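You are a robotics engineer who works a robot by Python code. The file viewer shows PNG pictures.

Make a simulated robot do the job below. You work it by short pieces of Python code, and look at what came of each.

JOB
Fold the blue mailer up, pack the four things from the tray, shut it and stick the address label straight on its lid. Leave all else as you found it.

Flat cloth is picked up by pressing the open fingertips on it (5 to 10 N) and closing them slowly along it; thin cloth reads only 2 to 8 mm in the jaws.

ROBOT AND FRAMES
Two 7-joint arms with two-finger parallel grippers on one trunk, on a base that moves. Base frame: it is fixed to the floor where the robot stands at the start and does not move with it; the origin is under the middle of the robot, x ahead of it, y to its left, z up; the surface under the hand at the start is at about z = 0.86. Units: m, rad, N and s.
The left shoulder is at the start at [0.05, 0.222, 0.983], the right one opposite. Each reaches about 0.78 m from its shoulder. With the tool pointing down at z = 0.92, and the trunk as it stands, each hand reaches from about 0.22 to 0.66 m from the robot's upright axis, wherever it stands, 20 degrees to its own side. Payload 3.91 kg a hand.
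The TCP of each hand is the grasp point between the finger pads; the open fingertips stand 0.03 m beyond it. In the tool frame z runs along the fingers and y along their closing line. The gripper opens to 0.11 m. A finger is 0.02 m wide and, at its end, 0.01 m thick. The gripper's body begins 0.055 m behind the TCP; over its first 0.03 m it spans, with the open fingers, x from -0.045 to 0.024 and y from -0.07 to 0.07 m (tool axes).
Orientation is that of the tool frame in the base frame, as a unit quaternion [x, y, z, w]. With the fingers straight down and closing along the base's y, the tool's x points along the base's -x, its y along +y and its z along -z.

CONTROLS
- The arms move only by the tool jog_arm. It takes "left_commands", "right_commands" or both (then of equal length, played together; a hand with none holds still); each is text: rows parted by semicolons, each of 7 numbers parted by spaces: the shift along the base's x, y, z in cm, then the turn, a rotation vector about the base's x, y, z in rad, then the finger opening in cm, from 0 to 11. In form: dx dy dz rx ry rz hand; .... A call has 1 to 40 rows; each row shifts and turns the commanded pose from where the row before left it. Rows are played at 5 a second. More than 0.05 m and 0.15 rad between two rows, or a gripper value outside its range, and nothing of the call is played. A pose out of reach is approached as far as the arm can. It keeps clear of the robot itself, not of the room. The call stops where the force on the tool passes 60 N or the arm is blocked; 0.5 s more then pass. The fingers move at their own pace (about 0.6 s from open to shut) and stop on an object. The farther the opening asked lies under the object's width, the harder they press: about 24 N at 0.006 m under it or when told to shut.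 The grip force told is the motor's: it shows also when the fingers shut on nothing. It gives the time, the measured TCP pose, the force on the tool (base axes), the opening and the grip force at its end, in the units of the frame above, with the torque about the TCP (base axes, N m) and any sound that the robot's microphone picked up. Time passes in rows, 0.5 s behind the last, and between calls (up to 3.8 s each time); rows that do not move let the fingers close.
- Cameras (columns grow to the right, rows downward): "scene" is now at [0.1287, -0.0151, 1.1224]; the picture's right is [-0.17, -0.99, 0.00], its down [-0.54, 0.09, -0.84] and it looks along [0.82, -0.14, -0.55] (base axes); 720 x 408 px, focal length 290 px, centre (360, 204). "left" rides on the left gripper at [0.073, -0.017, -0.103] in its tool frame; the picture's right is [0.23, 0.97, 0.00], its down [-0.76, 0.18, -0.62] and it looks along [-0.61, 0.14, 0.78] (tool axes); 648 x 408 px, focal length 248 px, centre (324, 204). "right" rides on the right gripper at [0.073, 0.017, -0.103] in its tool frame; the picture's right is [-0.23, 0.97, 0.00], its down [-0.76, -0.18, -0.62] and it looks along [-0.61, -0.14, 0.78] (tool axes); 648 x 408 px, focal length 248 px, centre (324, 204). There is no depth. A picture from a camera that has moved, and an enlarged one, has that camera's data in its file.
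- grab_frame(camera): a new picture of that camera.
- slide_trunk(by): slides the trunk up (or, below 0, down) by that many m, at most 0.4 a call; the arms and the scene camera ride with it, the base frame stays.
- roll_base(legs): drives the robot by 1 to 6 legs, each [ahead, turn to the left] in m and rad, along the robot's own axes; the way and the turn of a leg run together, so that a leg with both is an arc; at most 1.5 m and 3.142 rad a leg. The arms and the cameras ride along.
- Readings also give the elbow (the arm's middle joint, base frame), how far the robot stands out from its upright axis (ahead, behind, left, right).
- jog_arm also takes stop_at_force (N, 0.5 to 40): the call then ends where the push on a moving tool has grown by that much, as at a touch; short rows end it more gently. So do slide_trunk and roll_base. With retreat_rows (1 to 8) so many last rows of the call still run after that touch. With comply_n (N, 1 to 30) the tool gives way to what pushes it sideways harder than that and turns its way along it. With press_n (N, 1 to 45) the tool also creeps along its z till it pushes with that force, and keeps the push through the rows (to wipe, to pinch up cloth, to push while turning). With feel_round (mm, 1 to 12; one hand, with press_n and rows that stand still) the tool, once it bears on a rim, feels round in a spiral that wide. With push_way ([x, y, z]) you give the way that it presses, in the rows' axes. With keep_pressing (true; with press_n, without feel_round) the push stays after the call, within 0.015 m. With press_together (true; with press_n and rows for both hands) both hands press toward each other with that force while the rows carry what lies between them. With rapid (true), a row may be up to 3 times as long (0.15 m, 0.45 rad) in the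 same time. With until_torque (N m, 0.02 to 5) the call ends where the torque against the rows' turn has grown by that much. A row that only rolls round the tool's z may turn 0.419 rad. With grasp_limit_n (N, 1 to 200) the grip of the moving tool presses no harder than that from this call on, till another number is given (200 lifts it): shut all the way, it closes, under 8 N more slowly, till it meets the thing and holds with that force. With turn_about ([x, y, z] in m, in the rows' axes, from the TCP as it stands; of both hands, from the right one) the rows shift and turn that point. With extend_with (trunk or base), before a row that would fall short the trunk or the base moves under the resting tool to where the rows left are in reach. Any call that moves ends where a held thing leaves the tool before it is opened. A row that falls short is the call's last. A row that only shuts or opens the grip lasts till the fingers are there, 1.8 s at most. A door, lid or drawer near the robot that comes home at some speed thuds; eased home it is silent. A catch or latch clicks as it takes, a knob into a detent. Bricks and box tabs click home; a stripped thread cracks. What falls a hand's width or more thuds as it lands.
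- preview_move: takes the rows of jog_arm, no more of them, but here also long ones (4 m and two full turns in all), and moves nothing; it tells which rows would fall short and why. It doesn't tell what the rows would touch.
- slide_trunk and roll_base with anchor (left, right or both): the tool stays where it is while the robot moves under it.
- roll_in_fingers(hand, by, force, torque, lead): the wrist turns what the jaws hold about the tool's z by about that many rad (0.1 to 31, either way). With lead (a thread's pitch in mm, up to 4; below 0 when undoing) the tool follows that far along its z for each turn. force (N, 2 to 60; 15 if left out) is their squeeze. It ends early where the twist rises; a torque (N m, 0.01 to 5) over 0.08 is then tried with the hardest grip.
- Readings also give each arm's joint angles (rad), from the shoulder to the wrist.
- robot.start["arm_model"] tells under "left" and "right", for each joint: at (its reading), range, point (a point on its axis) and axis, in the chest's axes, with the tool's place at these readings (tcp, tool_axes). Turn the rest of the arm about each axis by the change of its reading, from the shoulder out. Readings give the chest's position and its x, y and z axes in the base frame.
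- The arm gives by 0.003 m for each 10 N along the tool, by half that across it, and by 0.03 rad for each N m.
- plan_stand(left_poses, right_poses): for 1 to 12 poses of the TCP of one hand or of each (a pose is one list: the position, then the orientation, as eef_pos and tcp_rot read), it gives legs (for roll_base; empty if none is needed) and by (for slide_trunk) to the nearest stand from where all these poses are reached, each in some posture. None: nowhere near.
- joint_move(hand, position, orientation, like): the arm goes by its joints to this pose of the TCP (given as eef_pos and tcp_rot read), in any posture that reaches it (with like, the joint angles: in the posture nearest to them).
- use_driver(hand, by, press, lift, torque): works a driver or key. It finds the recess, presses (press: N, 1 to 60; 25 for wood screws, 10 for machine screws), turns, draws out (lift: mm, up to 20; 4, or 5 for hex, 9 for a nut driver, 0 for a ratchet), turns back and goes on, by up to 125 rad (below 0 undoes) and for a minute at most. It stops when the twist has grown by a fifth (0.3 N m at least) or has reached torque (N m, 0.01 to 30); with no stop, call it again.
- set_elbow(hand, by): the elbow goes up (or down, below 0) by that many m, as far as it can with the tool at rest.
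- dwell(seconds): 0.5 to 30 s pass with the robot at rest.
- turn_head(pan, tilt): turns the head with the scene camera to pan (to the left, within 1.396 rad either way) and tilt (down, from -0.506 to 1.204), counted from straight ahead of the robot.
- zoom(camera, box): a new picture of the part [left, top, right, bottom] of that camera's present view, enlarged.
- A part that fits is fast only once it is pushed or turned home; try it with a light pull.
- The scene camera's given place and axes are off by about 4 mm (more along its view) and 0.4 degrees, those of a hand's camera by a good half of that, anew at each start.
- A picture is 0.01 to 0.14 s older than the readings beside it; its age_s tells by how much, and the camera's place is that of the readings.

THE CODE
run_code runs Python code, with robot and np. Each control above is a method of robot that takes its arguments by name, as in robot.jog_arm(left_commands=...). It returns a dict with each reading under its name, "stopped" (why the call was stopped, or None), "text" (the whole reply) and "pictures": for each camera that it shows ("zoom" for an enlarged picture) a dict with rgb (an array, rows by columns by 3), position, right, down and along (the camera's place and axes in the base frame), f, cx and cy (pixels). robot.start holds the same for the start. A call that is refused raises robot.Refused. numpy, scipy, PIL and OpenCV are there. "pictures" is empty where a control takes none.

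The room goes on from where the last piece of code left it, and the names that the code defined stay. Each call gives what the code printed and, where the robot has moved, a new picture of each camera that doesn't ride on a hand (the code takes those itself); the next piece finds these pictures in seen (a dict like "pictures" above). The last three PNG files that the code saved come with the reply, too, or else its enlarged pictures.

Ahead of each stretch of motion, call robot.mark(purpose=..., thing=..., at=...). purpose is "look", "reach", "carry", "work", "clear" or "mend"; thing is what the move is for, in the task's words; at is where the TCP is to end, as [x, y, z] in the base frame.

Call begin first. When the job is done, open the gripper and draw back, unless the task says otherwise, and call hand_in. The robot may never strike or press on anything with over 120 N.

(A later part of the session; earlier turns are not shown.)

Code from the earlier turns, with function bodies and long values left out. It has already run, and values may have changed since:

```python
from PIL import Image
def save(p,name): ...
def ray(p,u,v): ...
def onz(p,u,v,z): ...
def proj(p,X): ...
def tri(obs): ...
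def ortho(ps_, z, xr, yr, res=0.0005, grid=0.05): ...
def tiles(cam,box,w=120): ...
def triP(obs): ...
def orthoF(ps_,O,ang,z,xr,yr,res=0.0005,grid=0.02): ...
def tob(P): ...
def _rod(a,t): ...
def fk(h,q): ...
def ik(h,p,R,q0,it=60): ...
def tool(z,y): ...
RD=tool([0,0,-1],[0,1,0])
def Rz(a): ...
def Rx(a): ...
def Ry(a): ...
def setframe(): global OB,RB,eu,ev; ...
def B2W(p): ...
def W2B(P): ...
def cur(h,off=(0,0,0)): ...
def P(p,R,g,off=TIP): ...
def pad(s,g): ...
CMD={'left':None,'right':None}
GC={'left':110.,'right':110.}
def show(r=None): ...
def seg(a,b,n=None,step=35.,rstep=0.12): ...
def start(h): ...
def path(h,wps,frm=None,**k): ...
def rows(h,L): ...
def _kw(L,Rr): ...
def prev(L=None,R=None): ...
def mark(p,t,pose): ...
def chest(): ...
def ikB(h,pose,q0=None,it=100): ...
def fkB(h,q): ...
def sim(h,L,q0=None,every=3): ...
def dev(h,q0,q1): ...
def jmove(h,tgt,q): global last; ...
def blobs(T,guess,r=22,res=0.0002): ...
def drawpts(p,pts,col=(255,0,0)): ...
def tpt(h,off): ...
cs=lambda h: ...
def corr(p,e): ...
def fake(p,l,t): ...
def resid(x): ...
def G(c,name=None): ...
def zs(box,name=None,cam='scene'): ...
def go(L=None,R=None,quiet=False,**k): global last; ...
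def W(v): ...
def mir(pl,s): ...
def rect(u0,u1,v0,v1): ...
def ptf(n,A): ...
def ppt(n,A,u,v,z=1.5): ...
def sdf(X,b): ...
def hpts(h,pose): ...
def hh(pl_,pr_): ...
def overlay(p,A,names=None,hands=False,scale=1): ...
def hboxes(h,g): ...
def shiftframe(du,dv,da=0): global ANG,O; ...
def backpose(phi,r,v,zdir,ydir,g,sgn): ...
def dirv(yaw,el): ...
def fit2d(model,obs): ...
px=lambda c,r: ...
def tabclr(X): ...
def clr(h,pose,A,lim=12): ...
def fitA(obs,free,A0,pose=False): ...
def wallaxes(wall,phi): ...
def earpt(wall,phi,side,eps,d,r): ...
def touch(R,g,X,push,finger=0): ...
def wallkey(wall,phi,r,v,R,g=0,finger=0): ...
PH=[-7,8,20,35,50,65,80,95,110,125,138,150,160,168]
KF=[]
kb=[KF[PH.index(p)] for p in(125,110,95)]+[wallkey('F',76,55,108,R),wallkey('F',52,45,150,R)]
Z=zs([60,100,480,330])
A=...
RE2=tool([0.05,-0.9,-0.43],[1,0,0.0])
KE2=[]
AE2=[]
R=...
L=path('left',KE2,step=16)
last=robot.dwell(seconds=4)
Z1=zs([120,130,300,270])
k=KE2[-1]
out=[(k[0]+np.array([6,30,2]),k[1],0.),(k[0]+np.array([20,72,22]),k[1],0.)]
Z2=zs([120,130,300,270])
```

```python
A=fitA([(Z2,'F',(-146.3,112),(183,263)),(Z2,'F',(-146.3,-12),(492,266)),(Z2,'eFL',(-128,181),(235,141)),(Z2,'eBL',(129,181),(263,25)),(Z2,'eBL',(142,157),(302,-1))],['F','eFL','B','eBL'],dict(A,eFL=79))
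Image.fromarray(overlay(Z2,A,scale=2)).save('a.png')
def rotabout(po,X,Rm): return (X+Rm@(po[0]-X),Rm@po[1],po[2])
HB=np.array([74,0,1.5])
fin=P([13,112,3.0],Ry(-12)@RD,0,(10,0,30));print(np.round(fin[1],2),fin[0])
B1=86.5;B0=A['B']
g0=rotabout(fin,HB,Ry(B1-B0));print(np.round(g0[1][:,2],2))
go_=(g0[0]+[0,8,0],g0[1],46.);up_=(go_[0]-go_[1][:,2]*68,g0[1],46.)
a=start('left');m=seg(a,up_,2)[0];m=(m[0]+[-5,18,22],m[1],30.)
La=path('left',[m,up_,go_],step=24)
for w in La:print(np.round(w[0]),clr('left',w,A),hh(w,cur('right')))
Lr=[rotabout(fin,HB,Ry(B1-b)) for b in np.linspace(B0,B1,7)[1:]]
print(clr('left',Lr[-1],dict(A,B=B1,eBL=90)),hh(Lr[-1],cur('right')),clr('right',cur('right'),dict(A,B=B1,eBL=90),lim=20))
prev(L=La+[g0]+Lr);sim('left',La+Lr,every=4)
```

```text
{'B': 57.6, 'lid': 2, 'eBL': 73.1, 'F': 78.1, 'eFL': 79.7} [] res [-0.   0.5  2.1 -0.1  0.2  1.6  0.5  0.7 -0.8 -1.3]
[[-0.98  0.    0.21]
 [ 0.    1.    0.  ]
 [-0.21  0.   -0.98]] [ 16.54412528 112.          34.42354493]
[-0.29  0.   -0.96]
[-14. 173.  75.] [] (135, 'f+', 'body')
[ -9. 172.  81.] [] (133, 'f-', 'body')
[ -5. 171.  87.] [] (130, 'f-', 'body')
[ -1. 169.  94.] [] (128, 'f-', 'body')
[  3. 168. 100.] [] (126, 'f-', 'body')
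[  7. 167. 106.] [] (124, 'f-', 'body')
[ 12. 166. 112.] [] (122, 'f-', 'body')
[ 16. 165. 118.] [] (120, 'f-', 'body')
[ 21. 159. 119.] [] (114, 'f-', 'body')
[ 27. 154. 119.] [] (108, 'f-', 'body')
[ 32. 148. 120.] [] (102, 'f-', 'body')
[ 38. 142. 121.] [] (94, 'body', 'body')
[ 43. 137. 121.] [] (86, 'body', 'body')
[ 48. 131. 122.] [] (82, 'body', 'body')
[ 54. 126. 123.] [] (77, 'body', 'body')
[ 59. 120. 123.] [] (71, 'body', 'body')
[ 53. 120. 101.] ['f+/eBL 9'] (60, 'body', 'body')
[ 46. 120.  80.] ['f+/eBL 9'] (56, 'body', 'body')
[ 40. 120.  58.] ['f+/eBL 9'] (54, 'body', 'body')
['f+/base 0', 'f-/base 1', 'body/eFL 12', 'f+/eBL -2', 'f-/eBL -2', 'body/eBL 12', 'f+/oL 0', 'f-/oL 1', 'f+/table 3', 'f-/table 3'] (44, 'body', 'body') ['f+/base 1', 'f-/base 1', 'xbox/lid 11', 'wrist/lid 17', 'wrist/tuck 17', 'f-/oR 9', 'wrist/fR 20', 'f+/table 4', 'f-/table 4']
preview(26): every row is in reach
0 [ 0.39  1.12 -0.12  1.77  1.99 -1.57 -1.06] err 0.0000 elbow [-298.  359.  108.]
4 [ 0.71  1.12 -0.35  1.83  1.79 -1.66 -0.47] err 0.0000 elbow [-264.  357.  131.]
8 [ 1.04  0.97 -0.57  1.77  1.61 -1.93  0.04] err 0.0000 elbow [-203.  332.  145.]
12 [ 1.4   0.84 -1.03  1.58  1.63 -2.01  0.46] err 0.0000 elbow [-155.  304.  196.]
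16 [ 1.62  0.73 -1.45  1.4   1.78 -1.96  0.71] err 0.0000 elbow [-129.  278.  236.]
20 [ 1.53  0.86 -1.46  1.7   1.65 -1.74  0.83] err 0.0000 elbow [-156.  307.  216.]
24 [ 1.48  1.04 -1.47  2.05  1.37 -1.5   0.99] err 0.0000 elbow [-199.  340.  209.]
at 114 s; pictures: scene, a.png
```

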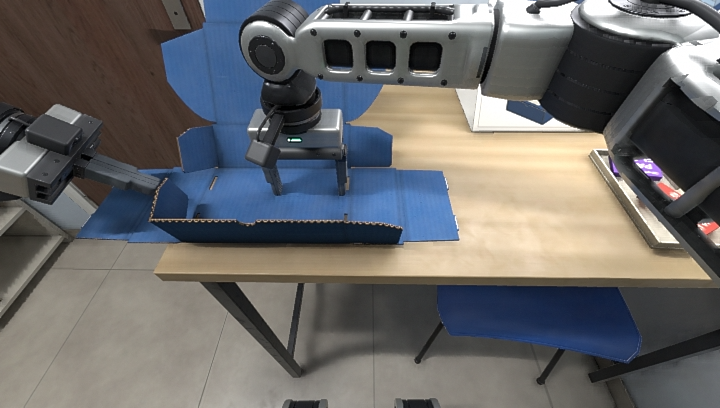

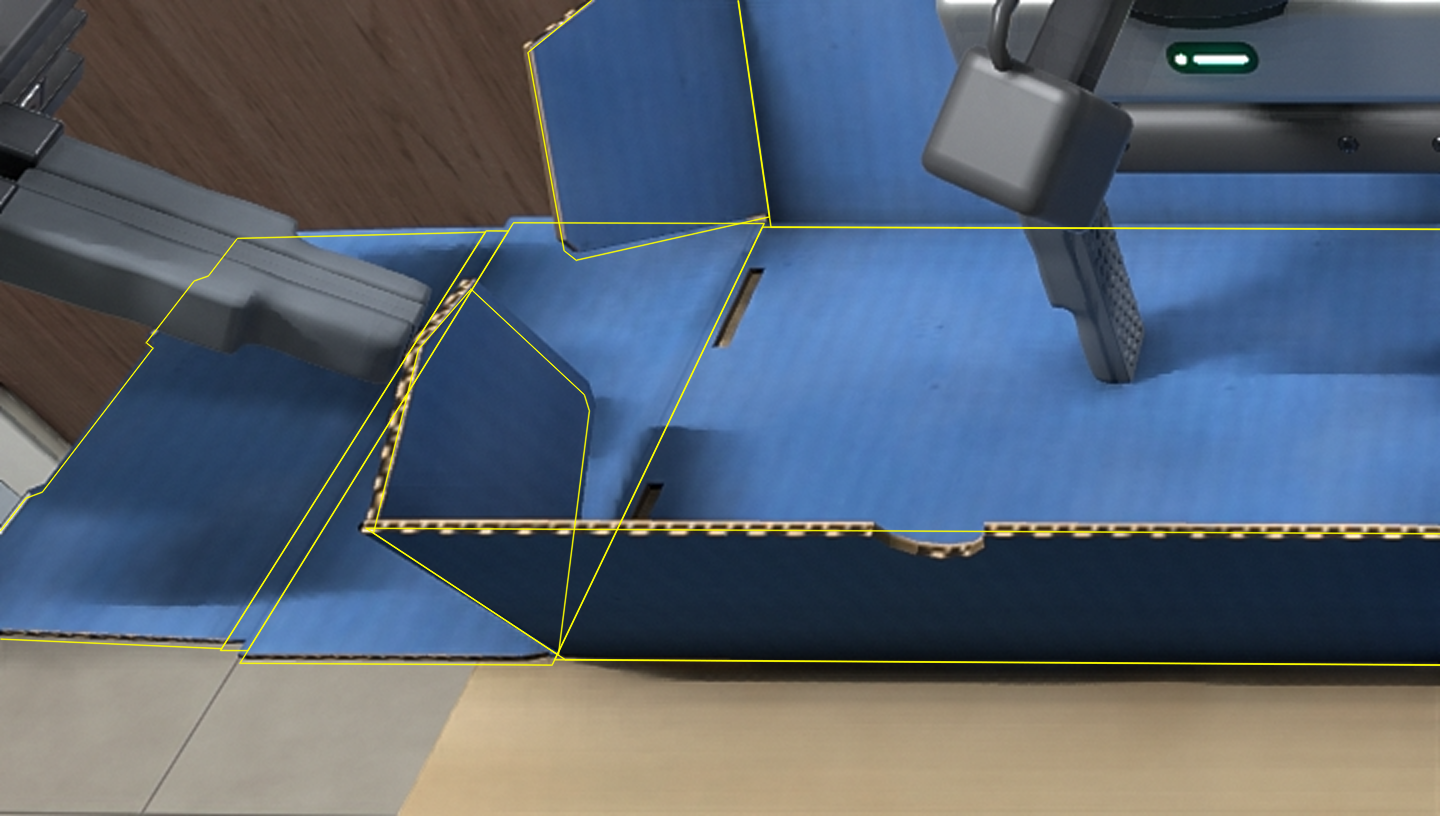

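```python
shiftframe(0.7,0.3)
mark('reach','back left ear',g0)
go(L=La+[(g0[0]+[0,4,0],g0[1],24.),(g0[0]+[0,1,0],g0[1],8.),g0,g0])
if last['left_gripper_width']>0.001:
    mark('work','pull the back wall upright and hold the mailer',Lr[-1])
    go(L=Lr)
    go(L=[start('left')]*5,press_n=18,push_way=[0,0,-1],keep_pressing=True)
Z=zs([60,40,480,280]);Image.fromarray(overlay(Z,dict(A,B=B1,eBL=90),scale=2)).save('a.png')
```

```text
left tip [ 32.2 113.   26.3] z [-0.3   0.01 -0.95] y [-0.    1.    0.01] g 2.5 F [1.4 0.7 0.2] gf 24.1 q [ 1.62  0.75 -1.61  1.47  1.81 -1.81  0.73]
right tip [ 21.  -50.1   4. ] z [ 0.  0. -1.] y [-0.  1.  0.] g 89.0 F [-1.  -1.6 29.3] gf 0.1 q [ 1.61 -0.   -1.63  1.36  1.62 -1.52  1.37]
stopped: None ['time: 118.7', "left joints allow a turn about the tool's z of: [3.665, -2.269]"]
left tip [ 24.9 113.6   5.3] z [ 0.18  0.   -0.98] y [-0.01  1.    0.  ] g 2.5 F [6.2 2.1 5.1] gf 24.1 q [ 1.62  1.03 -1.63  2.01  1.44 -1.45  0.98]
right tip [ 20.9 -49.9   4. ] z [-0.  0. -1.] y [-0.  1.  0.] g 89.0 F [-2.6 -0.8 29.9] gf 0.1 q [ 1.62 -0.   -1.63  1.36  1.63 -1.53  1.37]
stopped: None ['time: 120.2', "left joints allow a turn about the tool's z of: [4.014, -1.92]"]
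left tip [ 24.8 113.5   5.2] z [ 0.18  0.   -0.98] y [-0.  1.  0.] g 2.5 F [ 4.2  4.9 18. ] gf 24.3 q [ 1.61  1.03 -1.63  2.01  1.43 -1.44  0.98]
right tip [ 20.8 -50.    4. ] z [ 0.  0. -1.] y [-0.  1.  0.] g 89.0 F [-0.5 -0.6 28.9] gf 0.0 q [ 1.62 -0.   -1.63  1.35  1.62 -1.52  1.37]
stopped: None ['time: 121.4', "left joints allow a turn about the tool's z of: [4.014, -1.92]"]
at 121 s; pictures: scene, a.png
```

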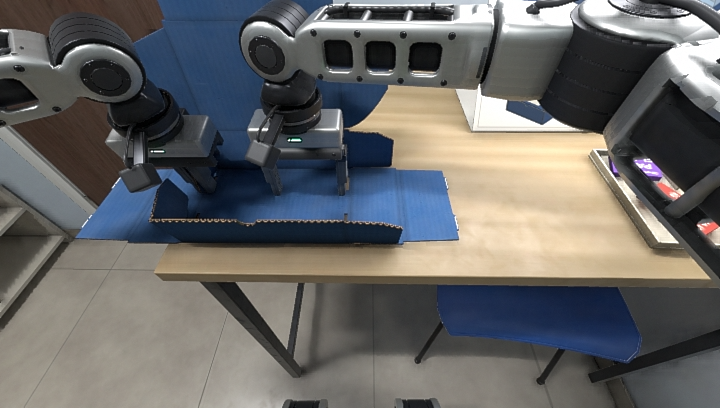

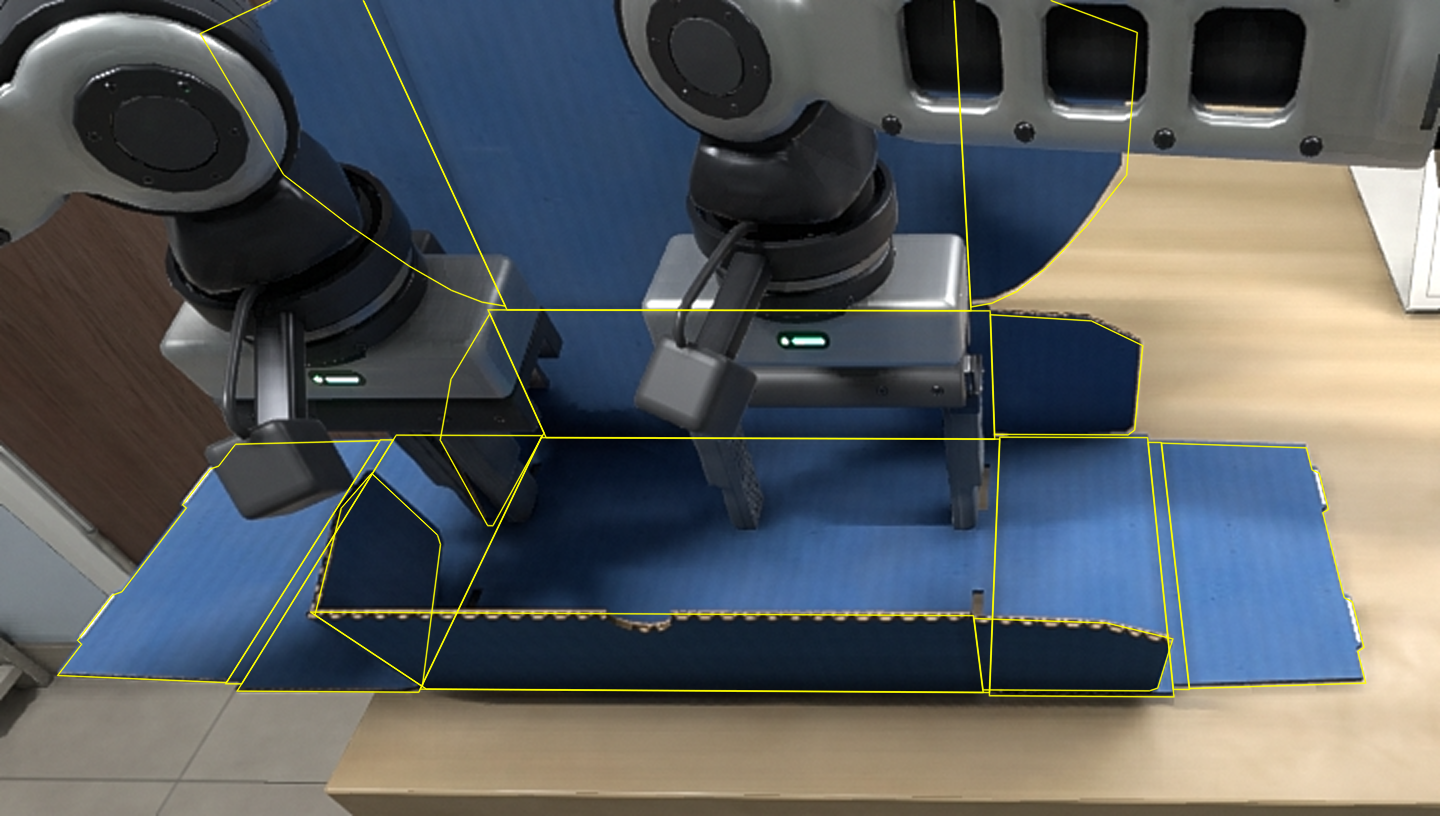

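```python
A.update(B=85.5,eBL=90,lid=1)
def earkey(wall,phi,side,eps,d,r,R):
    h,rad,n=wallaxes(wall,phi);e=np.radians(eps);vv=np.array([0,side,0.])
    return touch(R,0,earpt(wall,phi,side,eps,d,r),-(vv*np.sin(e)-n*np.cos(e)))
def RR(yaw,e):
    z=dirv(yaw,e);x=np.array([-1.,0,0]);x-=z*(x@z);x/=np.linalg.norm(x);return np.column_stack([x,np.cross(z,x),z])
EPS=(-14,0,15,30,45,60,75,90,105,120,131,140)
KB_=[earkey('B',85.5,-1,e,53,32,RR(np.interp(e,[0,90],[88,76]),np.interp(e,[0,90],[36,42]))) for e in EPS]
for e,k in zip(EPS,KB_):print(e,clr('right',k,dict(A,eBR=max(e,0))))
a=start('right');
w0=(a[0]+[-4,0,26],a[1],80.);w1=P([25,-140,55],RR(80,62),10);w2=P([45,-198,45],RR(86,42),0);w3=(KB_[0][0]+[0,-32,6],KB_[0][1],0.)
Ra=path('right',[(w0,{'n':2}),w1,w2,w3,KB_[0]],step=28)
for w in Ra:print(np.round(w[0]),clr('right',w,A))
Rb=path('right',KB_[1:],frm=KB_[0],step=16)
print(len(Ra),len(Rb));prev(R=Ra+Rb);sim('right',Ra+Rb,every=6)
```

```text
-14 ['f+/eBR 10', 'f-/eBR 11']
0 ['f+/eBR -2', 'f-/eBR -1']
15 ['f+/eBR -0', 'f-/eBR 2']
30 ['f+/eBR 0', 'f-/eBR 4']
45 ['f+/eBR -0', 'f-/eBR 5']
60 ['f+/eBR -0', 'f-/eBR 6']
75 ['f+/eBR -0', 'f-/eBR 6']
90 ['f+/eBR 0', 'f-/eBR 6']
105 ['f+/eBR -0', 'f-/eBR 6']
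120 ['f+/eBR 0', 'f-/eBR 5']
131 ['f+/eBR -0', 'f-/eBR 5']
140 ['f+/eBR -0', 'f-/eBR 4']
[ 19. -50.  39.] ['f+/base 6', 'f-/base 6', 'f+/table 9', 'f-/table 9']
[ 17. -50.  52.] []
[ 18. -70.  58.] []
[ 19. -91.  64.] []
[  20. -112.   70.] []
[  21. -133.   76.] []
[  23. -154.   81.] []
[  30. -176.   76.] []
[  36. -198.   71.] []
[  43. -220.   65.] []
[  62. -220.   63.] ['f+/eBR 9']
[  81. -219.   60.] ['f+/eBR 6']
[ 100. -218.   58.] []
[ 100. -202.   55.] ['f+/eBR 11']
[ 100. -186.   52.] ['f+/eBR 10', 'f-/eBR 11']
15 11
preview(26): every row is in reach
0 [ 1.63  0.   -1.62  1.36  1.63 -1.54  1.38] err 0.0001 elbow [ -55. -329.  238.]
6 [ 1.53  0.63 -1.43  1.88  1.64 -1.21  1.28] err 0.0000 elbow [ -97. -509.  214.]
12 [ 1.22  0.78 -1.22  1.53  2.07 -1.04  0.55] err 0.0000 elbow [-135. -546.  151.]
18 [ 1.25  0.84 -1.34  1.86  1.81 -0.83  0.89] err 0.0000 elbow [-145. -559.  159.]
24 [ 1.34  0.66 -1.45  1.96  1.41 -0.78  1.38] err 0.0002 elbow [-107. -515.  167.]
25 [ 1.34  0.63 -1.45  1.93  1.41 -0.78  1.37] err 0.0001 elbow [-103. -508.  167.]
at 121 s; pictures: scene
```

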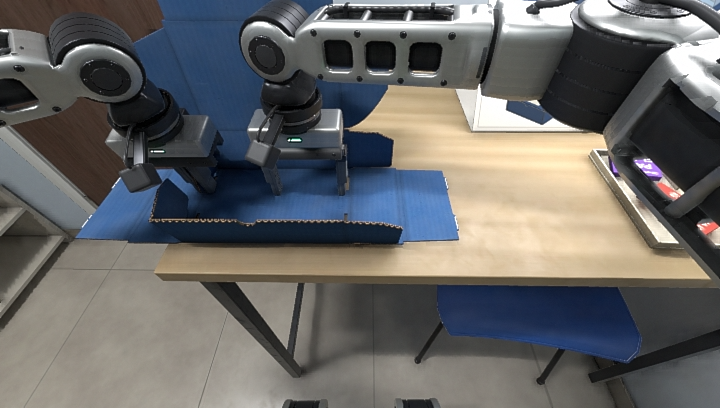

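```python
CMD['right']=(CMD['right'][0]+[0,0,-2],CMD['right'][1],90.)
a=start('right');w0=(a[0]+[-4,0,28],a[1],80.);w2=P([45,-204,45],RR(86,42),0);w3=(KB_[0][0]+[0,-38,6],KB_[0][1],0.)
Ra=path('right',[(w0,{'n':2}),w1,w2,w3,KB_[0]],step=28)
mark('reach','back right ear',KB_[0]);go(R=Ra,quiet=True)
mark('work','fold in the back right ear',KB_[-1]);go(R=Rb);last=robot.dwell(seconds=3)
Z1=zs([280,100,480,260])
k=KB_[-1];out=[(k[0]+np.array([-8,-30,0]),k[1],0.),(k[0]+np.array([-30,-75,8]),RR(82,42),0.)]
mark('clear','back right ear',out[-1]);go(R=path('right',out,step=20))
Z2=zs([280,100,480,260])
Image.fromarray(np.vstack([overlay(Z1,dict(A,eBR=140)),overlay(Z2,dict(A,eBR=78))])).save('a.png')
```

```text
left tip [ 24.8 113.    5.2] z [ 0.18  0.   -0.98] y [-0.  1.  0.] g 2.5 F [ 1.6  2.5 18.2] gf 23.8 q [ 1.62  1.03 -1.63  2.02  1.43 -1.44  0.98]
right tip [ 31.7 -79.3  23.4] z [ 0.17  0.72 -0.67] y [0.01 0.68 0.73] g 0.0 F [ 0.2 -0.6 -1.6] gf 18.4 q [ 1.32  0.62 -1.44  1.92  1.4  -0.8   1.37]
stopped: None ['time: 128.0', "right joints allow a turn about the tool's z of: [1.745, -4.363]"]
left tip [ 24.7 113.    5.2] z [ 0.18  0.   -0.98] y [-0.  1.  0.] g 2.5 F [ 1.4  2.3 17.7] gf 23.6 q [ 1.62  1.03 -1.63  2.02  1.43 -1.44  0.98]
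right tip [  -0.4 -152.9   29.8] z [ 0.1   0.73 -0.67] y [-0.    0.68  0.74] g 0.0 F [-0.  -1.1  0.6] gf 18.5 q [ 1.29  0.9  -1.39  2.07  1.67 -0.82  1.11]
stopped: None ['time: 132.4', "right joints allow a turn about the tool's z of: [1.92, -4.014]"]
at 132 s; pictures: scene, a.png
```

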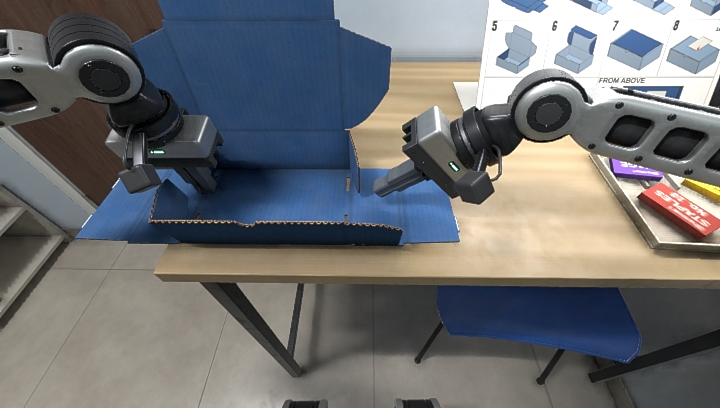

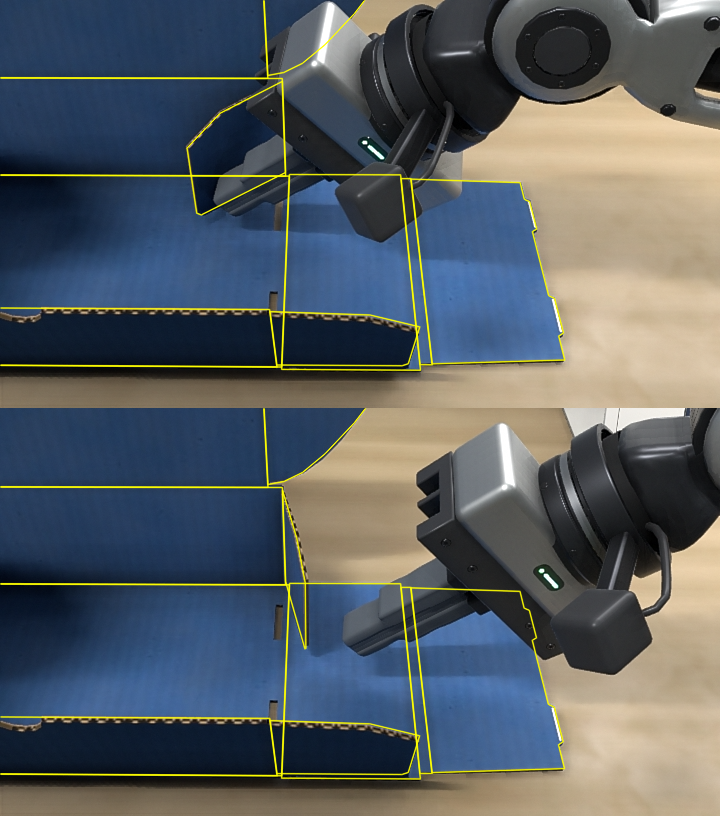

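```python
A.update(eBR=78)
KFr=[];AFr=[]
for e in (-16,)+EPS[1:]:
    phi=np.interp(e,[0,15,60,105,140],[78,86,88,84,82]);r=np.interp(e,[0,60,140],[42,46,40])
    KFr.append(earkey('F',phi,-1,e,53,r,RR(np.interp(e,[0,90],[86,90]),np.interp(e,[0,90],[36,42]))));AFr.append(dict(A,F=phi,eFR=max(e,0)))
for e,r in ((125,35),(110,29),(95,24),(78,21),(62,21)):
    KFr.append(earkey('F',83,-1,e,53,r,RR(90,42)));AFr.append(dict(A,F=83,eFR=max(e,78)))
for k,a_ in zip(KFr,AFr):print(a_['eFR'],clr('right',k,a_))
w2=P([-52,-208,38],RR(86,38),0);w3=(KFr[0][0]+[0,-40,4],KFr[0][1],0.)
Ra=path('right',[w2,w3,KFr[0]],step=26)
for w in Ra:print(np.round(w[0]),clr('right',w,A))
Rb=path('right',KFr[1:12],frm=KFr[0],step=16);Rc=path('right',KFr[12:],frm=KFr[11],step=18)
if prev(R=Ra+Rb+Rc):
    mark('reach','front right ear',KFr[0]);go(R=Ra,quiet=True)
    mark('work','fold in the front right ear',KFr[11]);go(R=Rb,quiet=True);last=robot.dwell(seconds=3)
    Z1=zs([280,120,480,280])
    mark('clear','front right ear',KFr[-1]);go(R=Rc)
    Z2=zs([280,120,480,280])
    Image.fromarray(np.vstack([overlay(Z1,AFr[11]),overlay(Z2,dict(A,F=82,eFR=78))])).save('a.png')
```

```text
0 ['f+/eFR 11']
0 ['f+/eFR -2', 'f-/eFR -0']
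15 ['f+/eFR 0', 'f-/eFR 2']
30 ['f+/eFR 0', 'f-/eFR 4']
45 ['f+/eFR 0', 'f-/eFR 5']
60 ['f+/eFR 0', 'f-/eFR 5']
75 ['f+/eFR 0', 'f-/eFR 6']
90 ['f+/eFR -0', 'f-/eFR 6']
105 ['f+/eFR 0', 'f-/eFR 6']
120 ['f+/eFR 1', 'f-/eFR 5']
131 ['f+/eFR 1', 'f-/eFR 4']
140 ['f+/eFR 0', 'f-/eFR 3']
125 ['f+/eFR 0', 'f-/eFR 4']
110 ['f+/eFR 0', 'f-/eFR 6']
95 ['f+/eFR -0', 'f-/eFR 6']
78 ['f+/eFR 1', 'f-/eFR 6', 'f-/oR 11']
78 ['f-/oR 11']
[ -20. -193.   57.] []
[ -37. -212.   57.] []
[ -54. -232.   56.] []
[ -72. -230.   58.] []
[ -91. -228.   59.] []
[-110. -226.   61.] []
[-110. -206.   59.] ['f+/eFR 12']
[-110. -186.   57.] ['f+/eFR 11']
preview(27): every row is in reach
left tip [ 24.7 113.    5.2] z [ 0.18  0.   -0.98] y [-0.  1.  0.] g 2.5 F [ 2.  -0.2 17.4] gf 23.8 q [ 1.62  1.03 -1.62  2.02  1.44 -1.44  0.98]
right tip [ -38.8 -147.7   15.1] z [ 0.    0.74 -0.67] y [-0.    0.67  0.74] g 0.0 F [-0.5 -0.4 -0.7] gf 18.4 q [ 1.25  0.91 -1.41  2.13  1.71 -0.82  1.08]
stopped: None ['time: 142.1', "right joints allow a turn about the tool's z of: [1.92, -4.014]"]
at 142 s; pictures: scene, a.png
```

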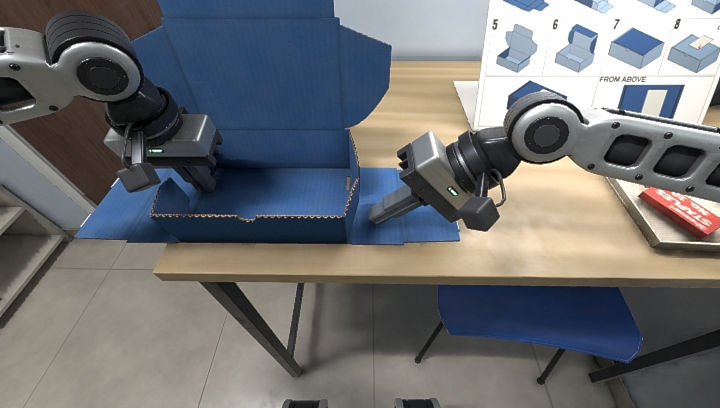

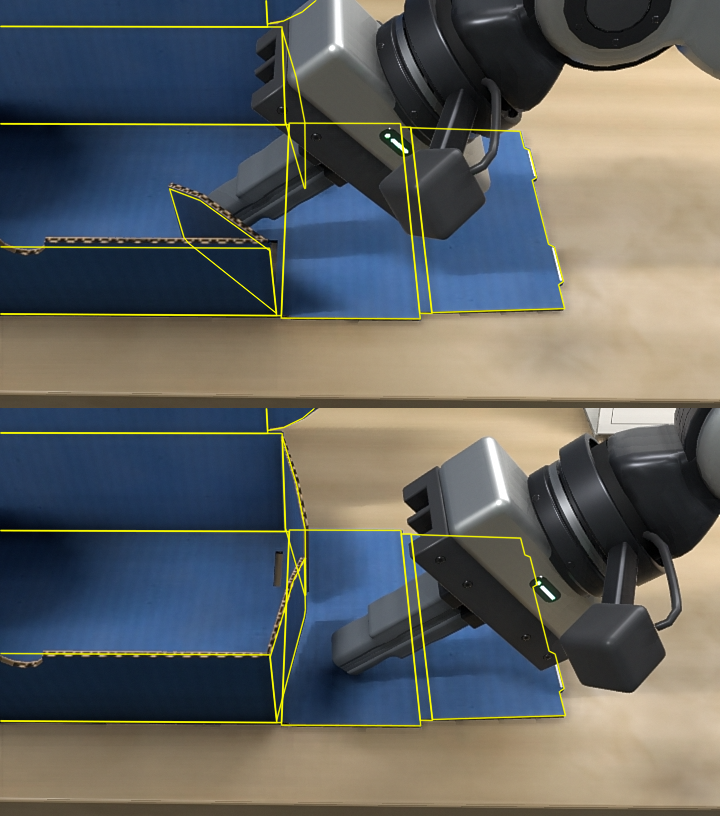

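```python
A.update(F=82,eFR=78,eFL=80)
def RS(s,e):
    # tool in the v-z plane, pointing inward from side s (+1 left, -1 right), elevation e
    z=np.array([0,-s*np.cos(np.radians(e)),-np.sin(np.radians(e))]);x=np.array([-1.,0,0]);return np.column_stack([x,np.cross(z,x),z])
Lhold=cur('left')[:2]+(0.,)
tilt=rotabout(Lhold,np.array([0,124,0.]),Rx(-7.2));tilt=(tilt[0]+[0,0,1.0],tilt[1],0.)
a=start('left')
Lt=[a]*3+[(Lhold[0]+[0,0,0.5],Lhold[1],0.)]+seg(Lhold,tilt,3)
und=P([0,-240,13],RS(-1,33),0)
Ra=path('right',[(P([-25,-215,48],RS(-1,38),0),{'n':3}),(P([-8,-290,42],RS(-1,34),0),{'n':3}),(P([0,-286,15],RS(-1,33),0),{'n':2})])
print([clr('right',w,A) for w in Ra]);print(clr('right',und,dict(A,oR=15)))
if prev(L=Lt,R=Ra):
    mark('reach','right side wall',und)
    go(L=Lt,R=Ra)
Z=zs([300,120,520,290]);save(Z,'a.png');G('right','b.png')
```

```text
[[], [], [], [], [], [], [], ['f-/table 7']]
['f+/iR 1', 'f-/iR 11', 'f-/table 5', 'body/table 11']
preview(8): every row is in reach
left tip [ 23.9 112.    5.2] z [ 0.17 -0.11 -0.98] y [-0.    0.99 -0.11] g 2.4 F [-0.3 -0.5  4.1] gf 24.1 q [ 1.59  1.09 -1.59  2.    1.51 -1.37  0.91]
right tip [  -0.3 -287.8    7.5] z [-0.    0.84 -0.55] y [-0.    0.55  0.84] g 0.0 F [-1.1  0.6 -0.1] gf 19.2 q [ 1.03  1.23 -1.24  1.87  2.3  -0.98  0.28]
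stopped: None ['time: 144.2', "left joints allow a turn about the tool's z of: [3.84, -2.094]", "right joints allow a turn about the tool's z of: [2.793, -3.491]"]
at 144 s; pictures: scene, a.png, b.png
```

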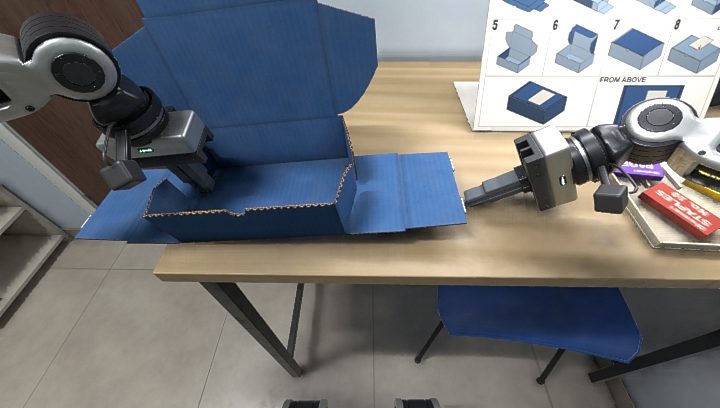

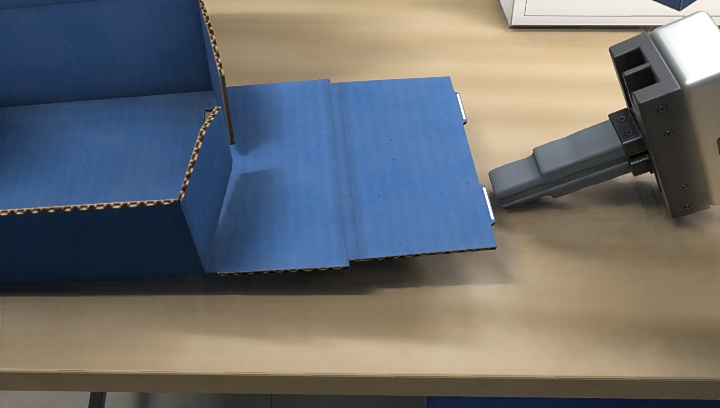

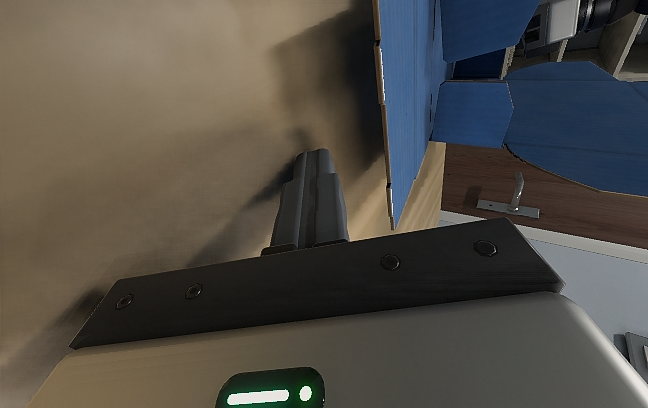

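```python
def go(L=None,R=None,quiet=False,**k):
    global last
    last=robot.jog_arm(**_kw(L,R),**k)
    free=(last['stopped'] is None) and not any(x in k for x in('press_n','comply_n')) and 'short' not in last['text']
    for h,X in(('left',L),('right',R)):
        if X:
            GC[h]=X[-1][2];p,Rm,g=cur(h);F=RB.T@np.array(last[h+'_ft_force']);z=Rm[:,2]
            if np.linalg.norm(F)<2.5:F=F*0
            est=p-0.38*z*(F@z)-0.25*(F-z*(F@z))
            if free:
                d=est-X[-1][0]
                if np.linalg.norm(d)>2.5 and not quiet:print(h,'off by',np.round(d,1))
                CMD[h]=X[-1] if np.linalg.norm(d)<2.5 else (est,X[-1][1],GC[h])
            else: CMD[h]=(est,X[-1][1] if last['stopped'] is None else Rm,GC[h])
    if not quiet:show()
    return last
CMD['right']=(cur('right')[0],CMD['right'][1],0.)
pr_=G('right');X,res=tri([(Z,450,77),(pr_,393,229)]);print(W2B(X),res)
X,res=tri([(Z,493,223),(pr_,378,41)]);print(W2B(X),res)
print(cur('left')[0]-CMD['left'][0])
```

```text
[  66.54744941 -262.98032429   43.43044928] [0.0006 0.0006]
[ -53.35420345 -264.12124666   43.43234511] [0.0003 0.0003]
[-0.58165986 -2.10820362 -2.21856406]
at 144 s; pictures: none, as the robot has not moved
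```

```python
def sidekey(s,phi,r,e,u=0):
    a=np.radians(phi);rad=np.array([0,s*np.cos(a),np.sin(a)]);n=np.array([0,-s*np.sin(a),np.cos(a)])
    return touch(RS(s,e),0,np.array([u,s*114.5,1.5])+rad*r-1.5*n,n)
PHs=[22,33,45,57,68,79,90]
KS=[sidekey(-1,p,128,np.interp(p,[22,33,57,79,90],[33,33,48,66,75])) for p in PHs]
for p,k in zip(PHs,KS):print(p,clr('right',k,dict(A,oR=p,eBR=88 if p>60 else 78,eFR=88 if p>60 else 78)))
Ra=path('right',[P([0,-265,12],RS(-1,33),0),und,P([0,-236,20],RS(-1,33),0)],step=24)
n=len(Ra);a=start('left');down=(Lhold[0]+[0,1,1.5],Lhold[1],0.)
Lb=[a]*(n-1)+seg(a,down,3)
Rb=path('right',KS,frm=Ra[-1],step=18)
if prev(L=Lb,R=Ra+Rb):
    mark('reach','right side wall',Ra[-1]);go(L=Lb,R=Ra)
    go(L=[start('left')]*4,press_n=20,push_way=[0,0,-1],keep_pressing=True)
    Z=zs([140,60,520,290]);Image.fromarray(overlay(Z,dict(A,oR=17),scale=2)).save('a.png')
```

```text
22 ['f+/iR -5', 'f-/iR 5']
33 ['f+/iR -1', 'f-/iR 9']
45 ['f+/iR -1', 'f-/iR 9']
57 ['f+/iR -1', 'f-/iR 9']
68 ['f+/iR -1', 'f-/iR 9']
79 ['f+/iR -1', 'f-/iR 9']
90 ['f+/iR -0', 'f-/iR 9']
preview(18): every row is in reach
left tip [ 24.7 113.1   6. ] z [ 0.18 -0.   -0.98] y [-0.01  1.   -0.  ] g 2.6 F [-0.3  0.   4.3] gf 24.4 q [ 1.61  1.03 -1.61  2.01  1.44 -1.45  0.98]
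right tip [   0.3 -235.5   19.9] z [-0.    0.84 -0.55] y [-0.    0.55  0.84] g 0.0 F [-0.2 -0.3 -0.7] gf 18.3 q [ 1.08  1.12 -1.25  1.93  2.18 -0.9   0.47]
stopped: None ['time: 145.7', "left joints allow a turn about the tool's z of: [4.014, -1.92]", "right joints allow a turn about the tool's z of: [2.967, -3.665]"]
left tip [ 24.7 113.1   5.8] z [ 0.18  0.   -0.98] y [-0.01  1.    0.  ] g 2.6 F [-3.   2.6 21.2] gf 24.1 q [ 1.61  1.03 -1.61  2.01  1.43 -1.45  0.98]
right tip [  -1.3 -235.5   21. ] z [ 0.    0.84 -0.55] y [-0.    0.55  0.84] g 0.0 F [ 0.8 -0.1 -0.7] gf 18.9 q [ 1.08  1.12 -1.25  1.93  2.18 -0.9   0.47]
stopped: None ['time: 146.7', "left joints allow a turn about the tool's z of: [4.014, -1.92]"]
at 147 s; pictures: scene, a.png
```

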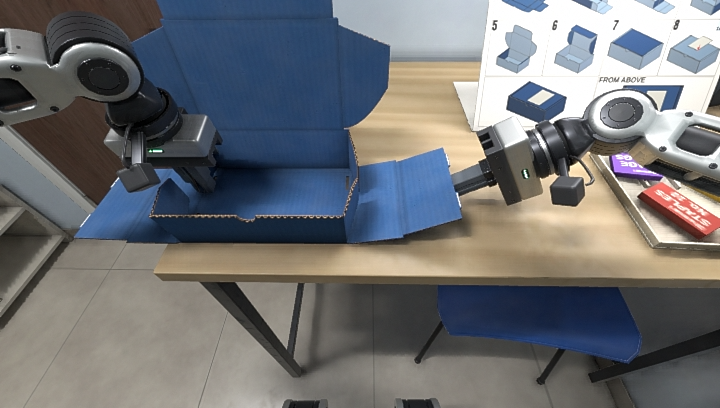

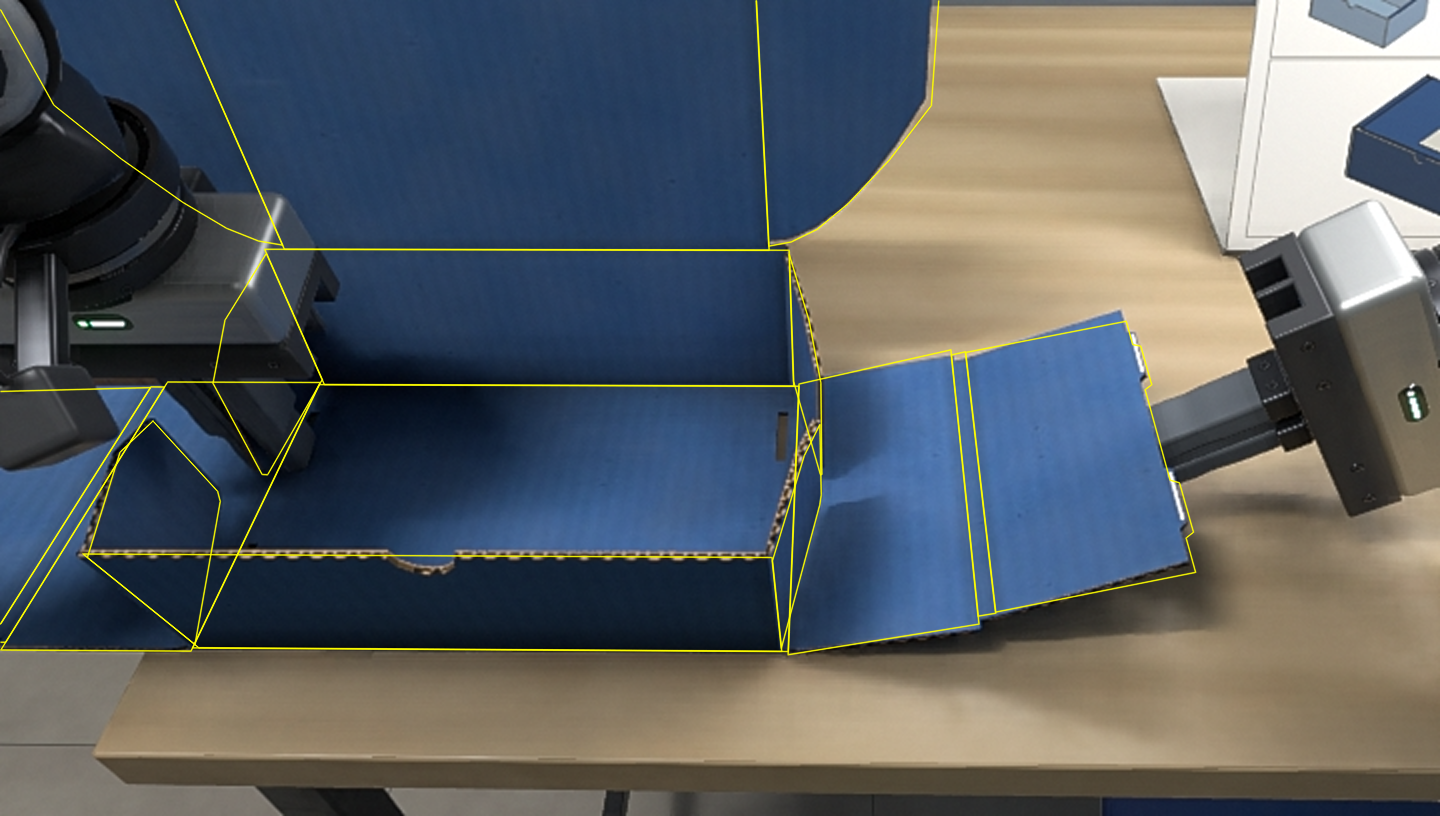

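```python
Rb=path('right',KS,step=18)
mark('work','fold up the right side wall',KS[-1]);go(R=Rb+[Rb[-1]]*2)
Z=zs([140,60,520,290]);A.update(oR=90,eBR=90,eFR=90);Image.fromarray(overlay(Z,A,scale=2)).save('a.png')
Image.fromarray(overlay(G('right'),A,scale=2)).save('b.png')
```

```text
right off by [-1.6  0.8  2. ]
left tip [ 24.8 113.1   5.8] z [ 0.18  0.   -0.98] y [-0.01  1.    0.  ] g 2.6 F [-1.1  1.5 18.7] gf 23.9 q [ 1.6   1.03 -1.61  2.01  1.43 -1.45  0.98]
right tip [  -1.5 -124.4  129.1] z [ 0.    0.25 -0.97] y [0.   0.97 0.25] g 0.0 F [-0.6 -0.6  0.3] gf 19.0 q [ 1.8   0.42 -1.45  1.73  1.86 -1.5   1.37]
stopped: None ['time: 150.6', "right joints allow a turn about the tool's z of: [2.269, -4.363]"]
at 151 s; pictures: scene, a.png, b.png
```

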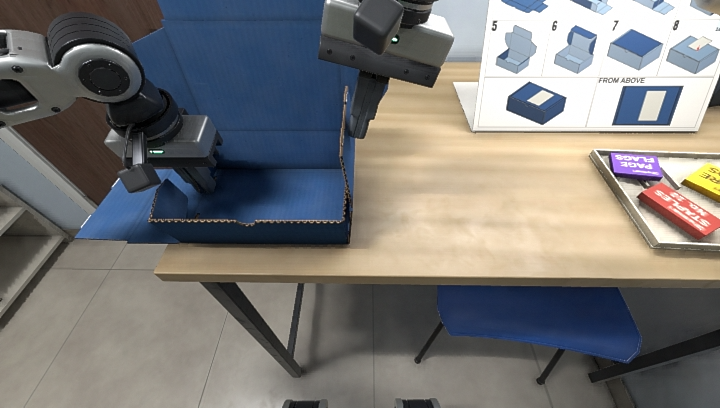

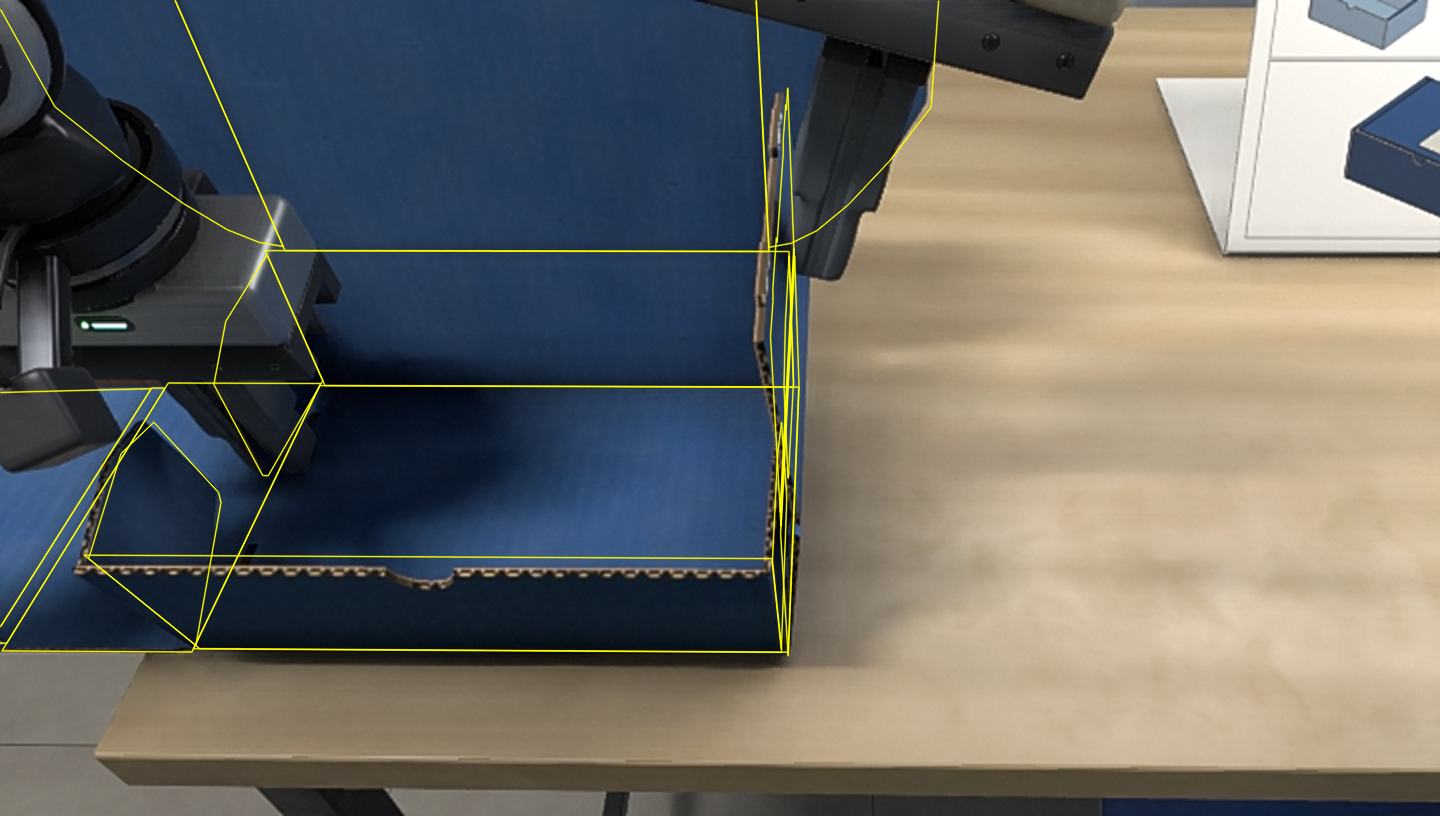

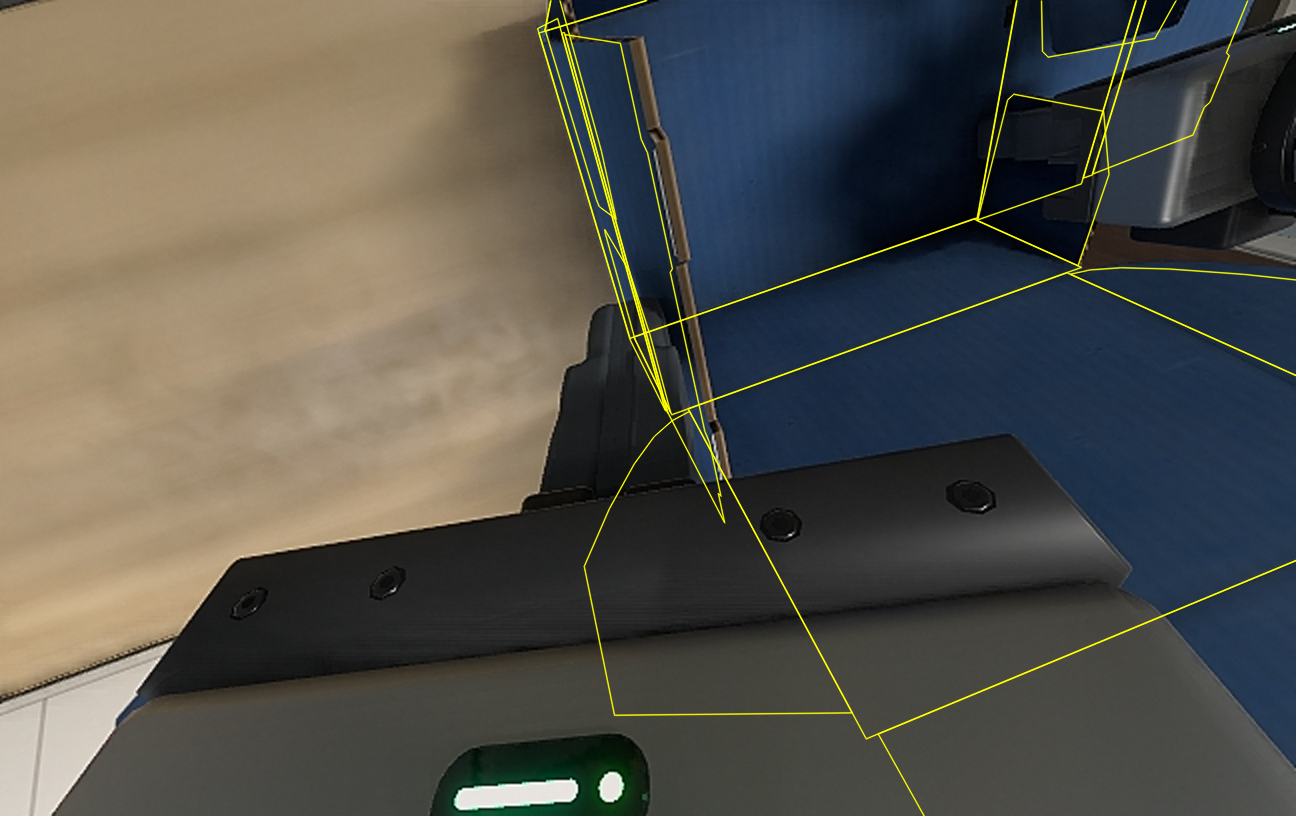

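```python
A.update(F=76)
def innerkey(s,psi,r,e,g,phi=91,u=0):
    n='L' if s>0 else 'R';Aa={'o'+n:phi,'s'+n:psi/2+(90-phi)/2,'i'+n:psi/2+(90-phi)/2}
    X=ppt('i'+n,Aa,u,s*(194.5+r),0);nn=ptf('i'+n,Aa)[0][:,2]
    return touch(RS(s,e),g,X,nn,finger=-s),Aa
PS=[12,25,40,55,70,85,100,115,130,145,158,168]
def rollkeys(s):
    K=[];As=[]
    for p in PS:
        e=np.interp(p,[70,150],[75,90]);r=np.interp(p,[12,120],[52,55])
        g=np.interp(p,[12,25,55,85],[0,15,62,68])
        k,Aa=innerkey(s,p,r,e,g)
        if p>85:
            wt=np.interp(p,[85,100,115,145],[123,120,118,117.5])
            for it in range(3):
                wo=s*(k[0]+k[1]@pad(s,g))[1];g+=(wt-wo)/np.sin(np.radians(e));k,Aa=innerkey(s,p,r,e,g)
        K.append(k);As.append(Aa)
    return K,As
KI,AI=rollkeys(-1)
for p,k,a_ in zip(PS,KI,AI):print(p,round(k[2]),'in',np.round(k[0]+k[1]@pad(1,k[2])),'out',np.round(k[0]+k[1]@pad(-1,k[2])),clr('right',k,dict(A,**a_),lim=8),hh(cur('left'),k))
i=PS.index(70);Rb=path('right',KI[:i+1],step=9)
if prev(R=path('right',KI,step=20)):
    mark('work','roll the right inner wall over',KI[i]);go(R=Rb+[Rb[-1]]*2)
    Z=zs([240,90,440,260]);Image.fromarray(overlay(Z,dict(A,**AI[i]),scale=2)).save('a.png');save(Z,'b.png');G('left','c.png')
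```

```text
12 0 in [   0. -112.  130.] out [   0. -112.  130.] ['f+/iR -0'] (149, 'wrist', 'body')
25 15 in [   0. -100.  127.] out [   0. -114.  124.] ['f+/iR -0'] (144, 'wrist', 'body')
40 38 in [  0. -86. 121.] out [   0. -124.  111.] ['f+/iR -0'] (132, 'body', 'f+')
55 62 in [  0. -75. 111.] out [   0. -134.   95.] ['f+/iR 0'] (121, 'body', 'f+')
70 65 in [  0. -65.  99.] out [   0. -128.   82.] ['f+/iR 0'] (111, 'body', 'f+')
85 68 in [  0. -59.  86.] out [   0. -125.   71.] ['f+/iR 0'] (105, 'body', 'f+')
100 64 in [  0. -57.  72.] out [   0. -120.   61.] ['f-/eBR 7', 'f-/oR 5', 'f-/sR 7', 'f+/iR 1'] (102, 'body', 'f+')
115 60 in [ -0. -59.  57.] out [  -0. -118.   50.] ['f-/eFR 6', 'f-/eBR 5', 'f-/oR 3', 'f-/sR 6', 'f+/iR 0'] (97, 'body', 'body')
130 53 in [ -0. -65.  44.] out [  -0. -118.   40.] ['f-/eFR 5', 'f-/eBR 4', 'f-/oR 2', 'f-/sR 5', 'f+/iR 0'] (95, 'body', 'body')
145 43 in [ -0. -74.  33.] out [  -0. -118.   32.] ['f-/eFR 4', 'f-/eBR 4', 'f-/oR 2', 'f-/sR 3', 'f+/iR 0'] (96, 'body', 'body')
158 33 in [ -0. -85.  26.] out [  -0. -118.   26.] ['f-/eFR 4', 'f-/eBR 4', 'f-/oR 2', 'f-/sR 3', 'f+/iR 0'] (100, 'body', 'body')
168 24 in [ -0. -94.  22.] out [  -0. -118.   22.] ['f-/eFR 4', 'f-/eBR 4', 'f-/oR 2', 'f-/sR 3', 'f+/iR 0'] (104, 'body', 'body')
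preview(12): every row is in reach
right off by [ 2.7  0.1 -1.1]
left tip [ 24.8 113.1   5.7] z [ 0.18  0.   -0.98] y [-0.01  1.    0.  ] g 2.6 F [-1.7  1.3 22. ] gf 24.1 q [ 1.59  1.03 -1.61  2.01  1.42 -1.45  0.98]
right tip [  2.6 -96.2  89.5] z [-0.    0.26 -0.97] y [0.   0.97 0.26] g 65.6 F [ 0.1 -0.2  1.7] gf 0.1 q [ 1.73  0.34 -1.51  1.7   1.79 -1.41  1.39]
stopped: None ['time: 153.0', "right joints allow a turn about the tool's z of: [2.094, -4.363]"]
at 153 s; pictures: scene, a.png, b.png, c.png
```

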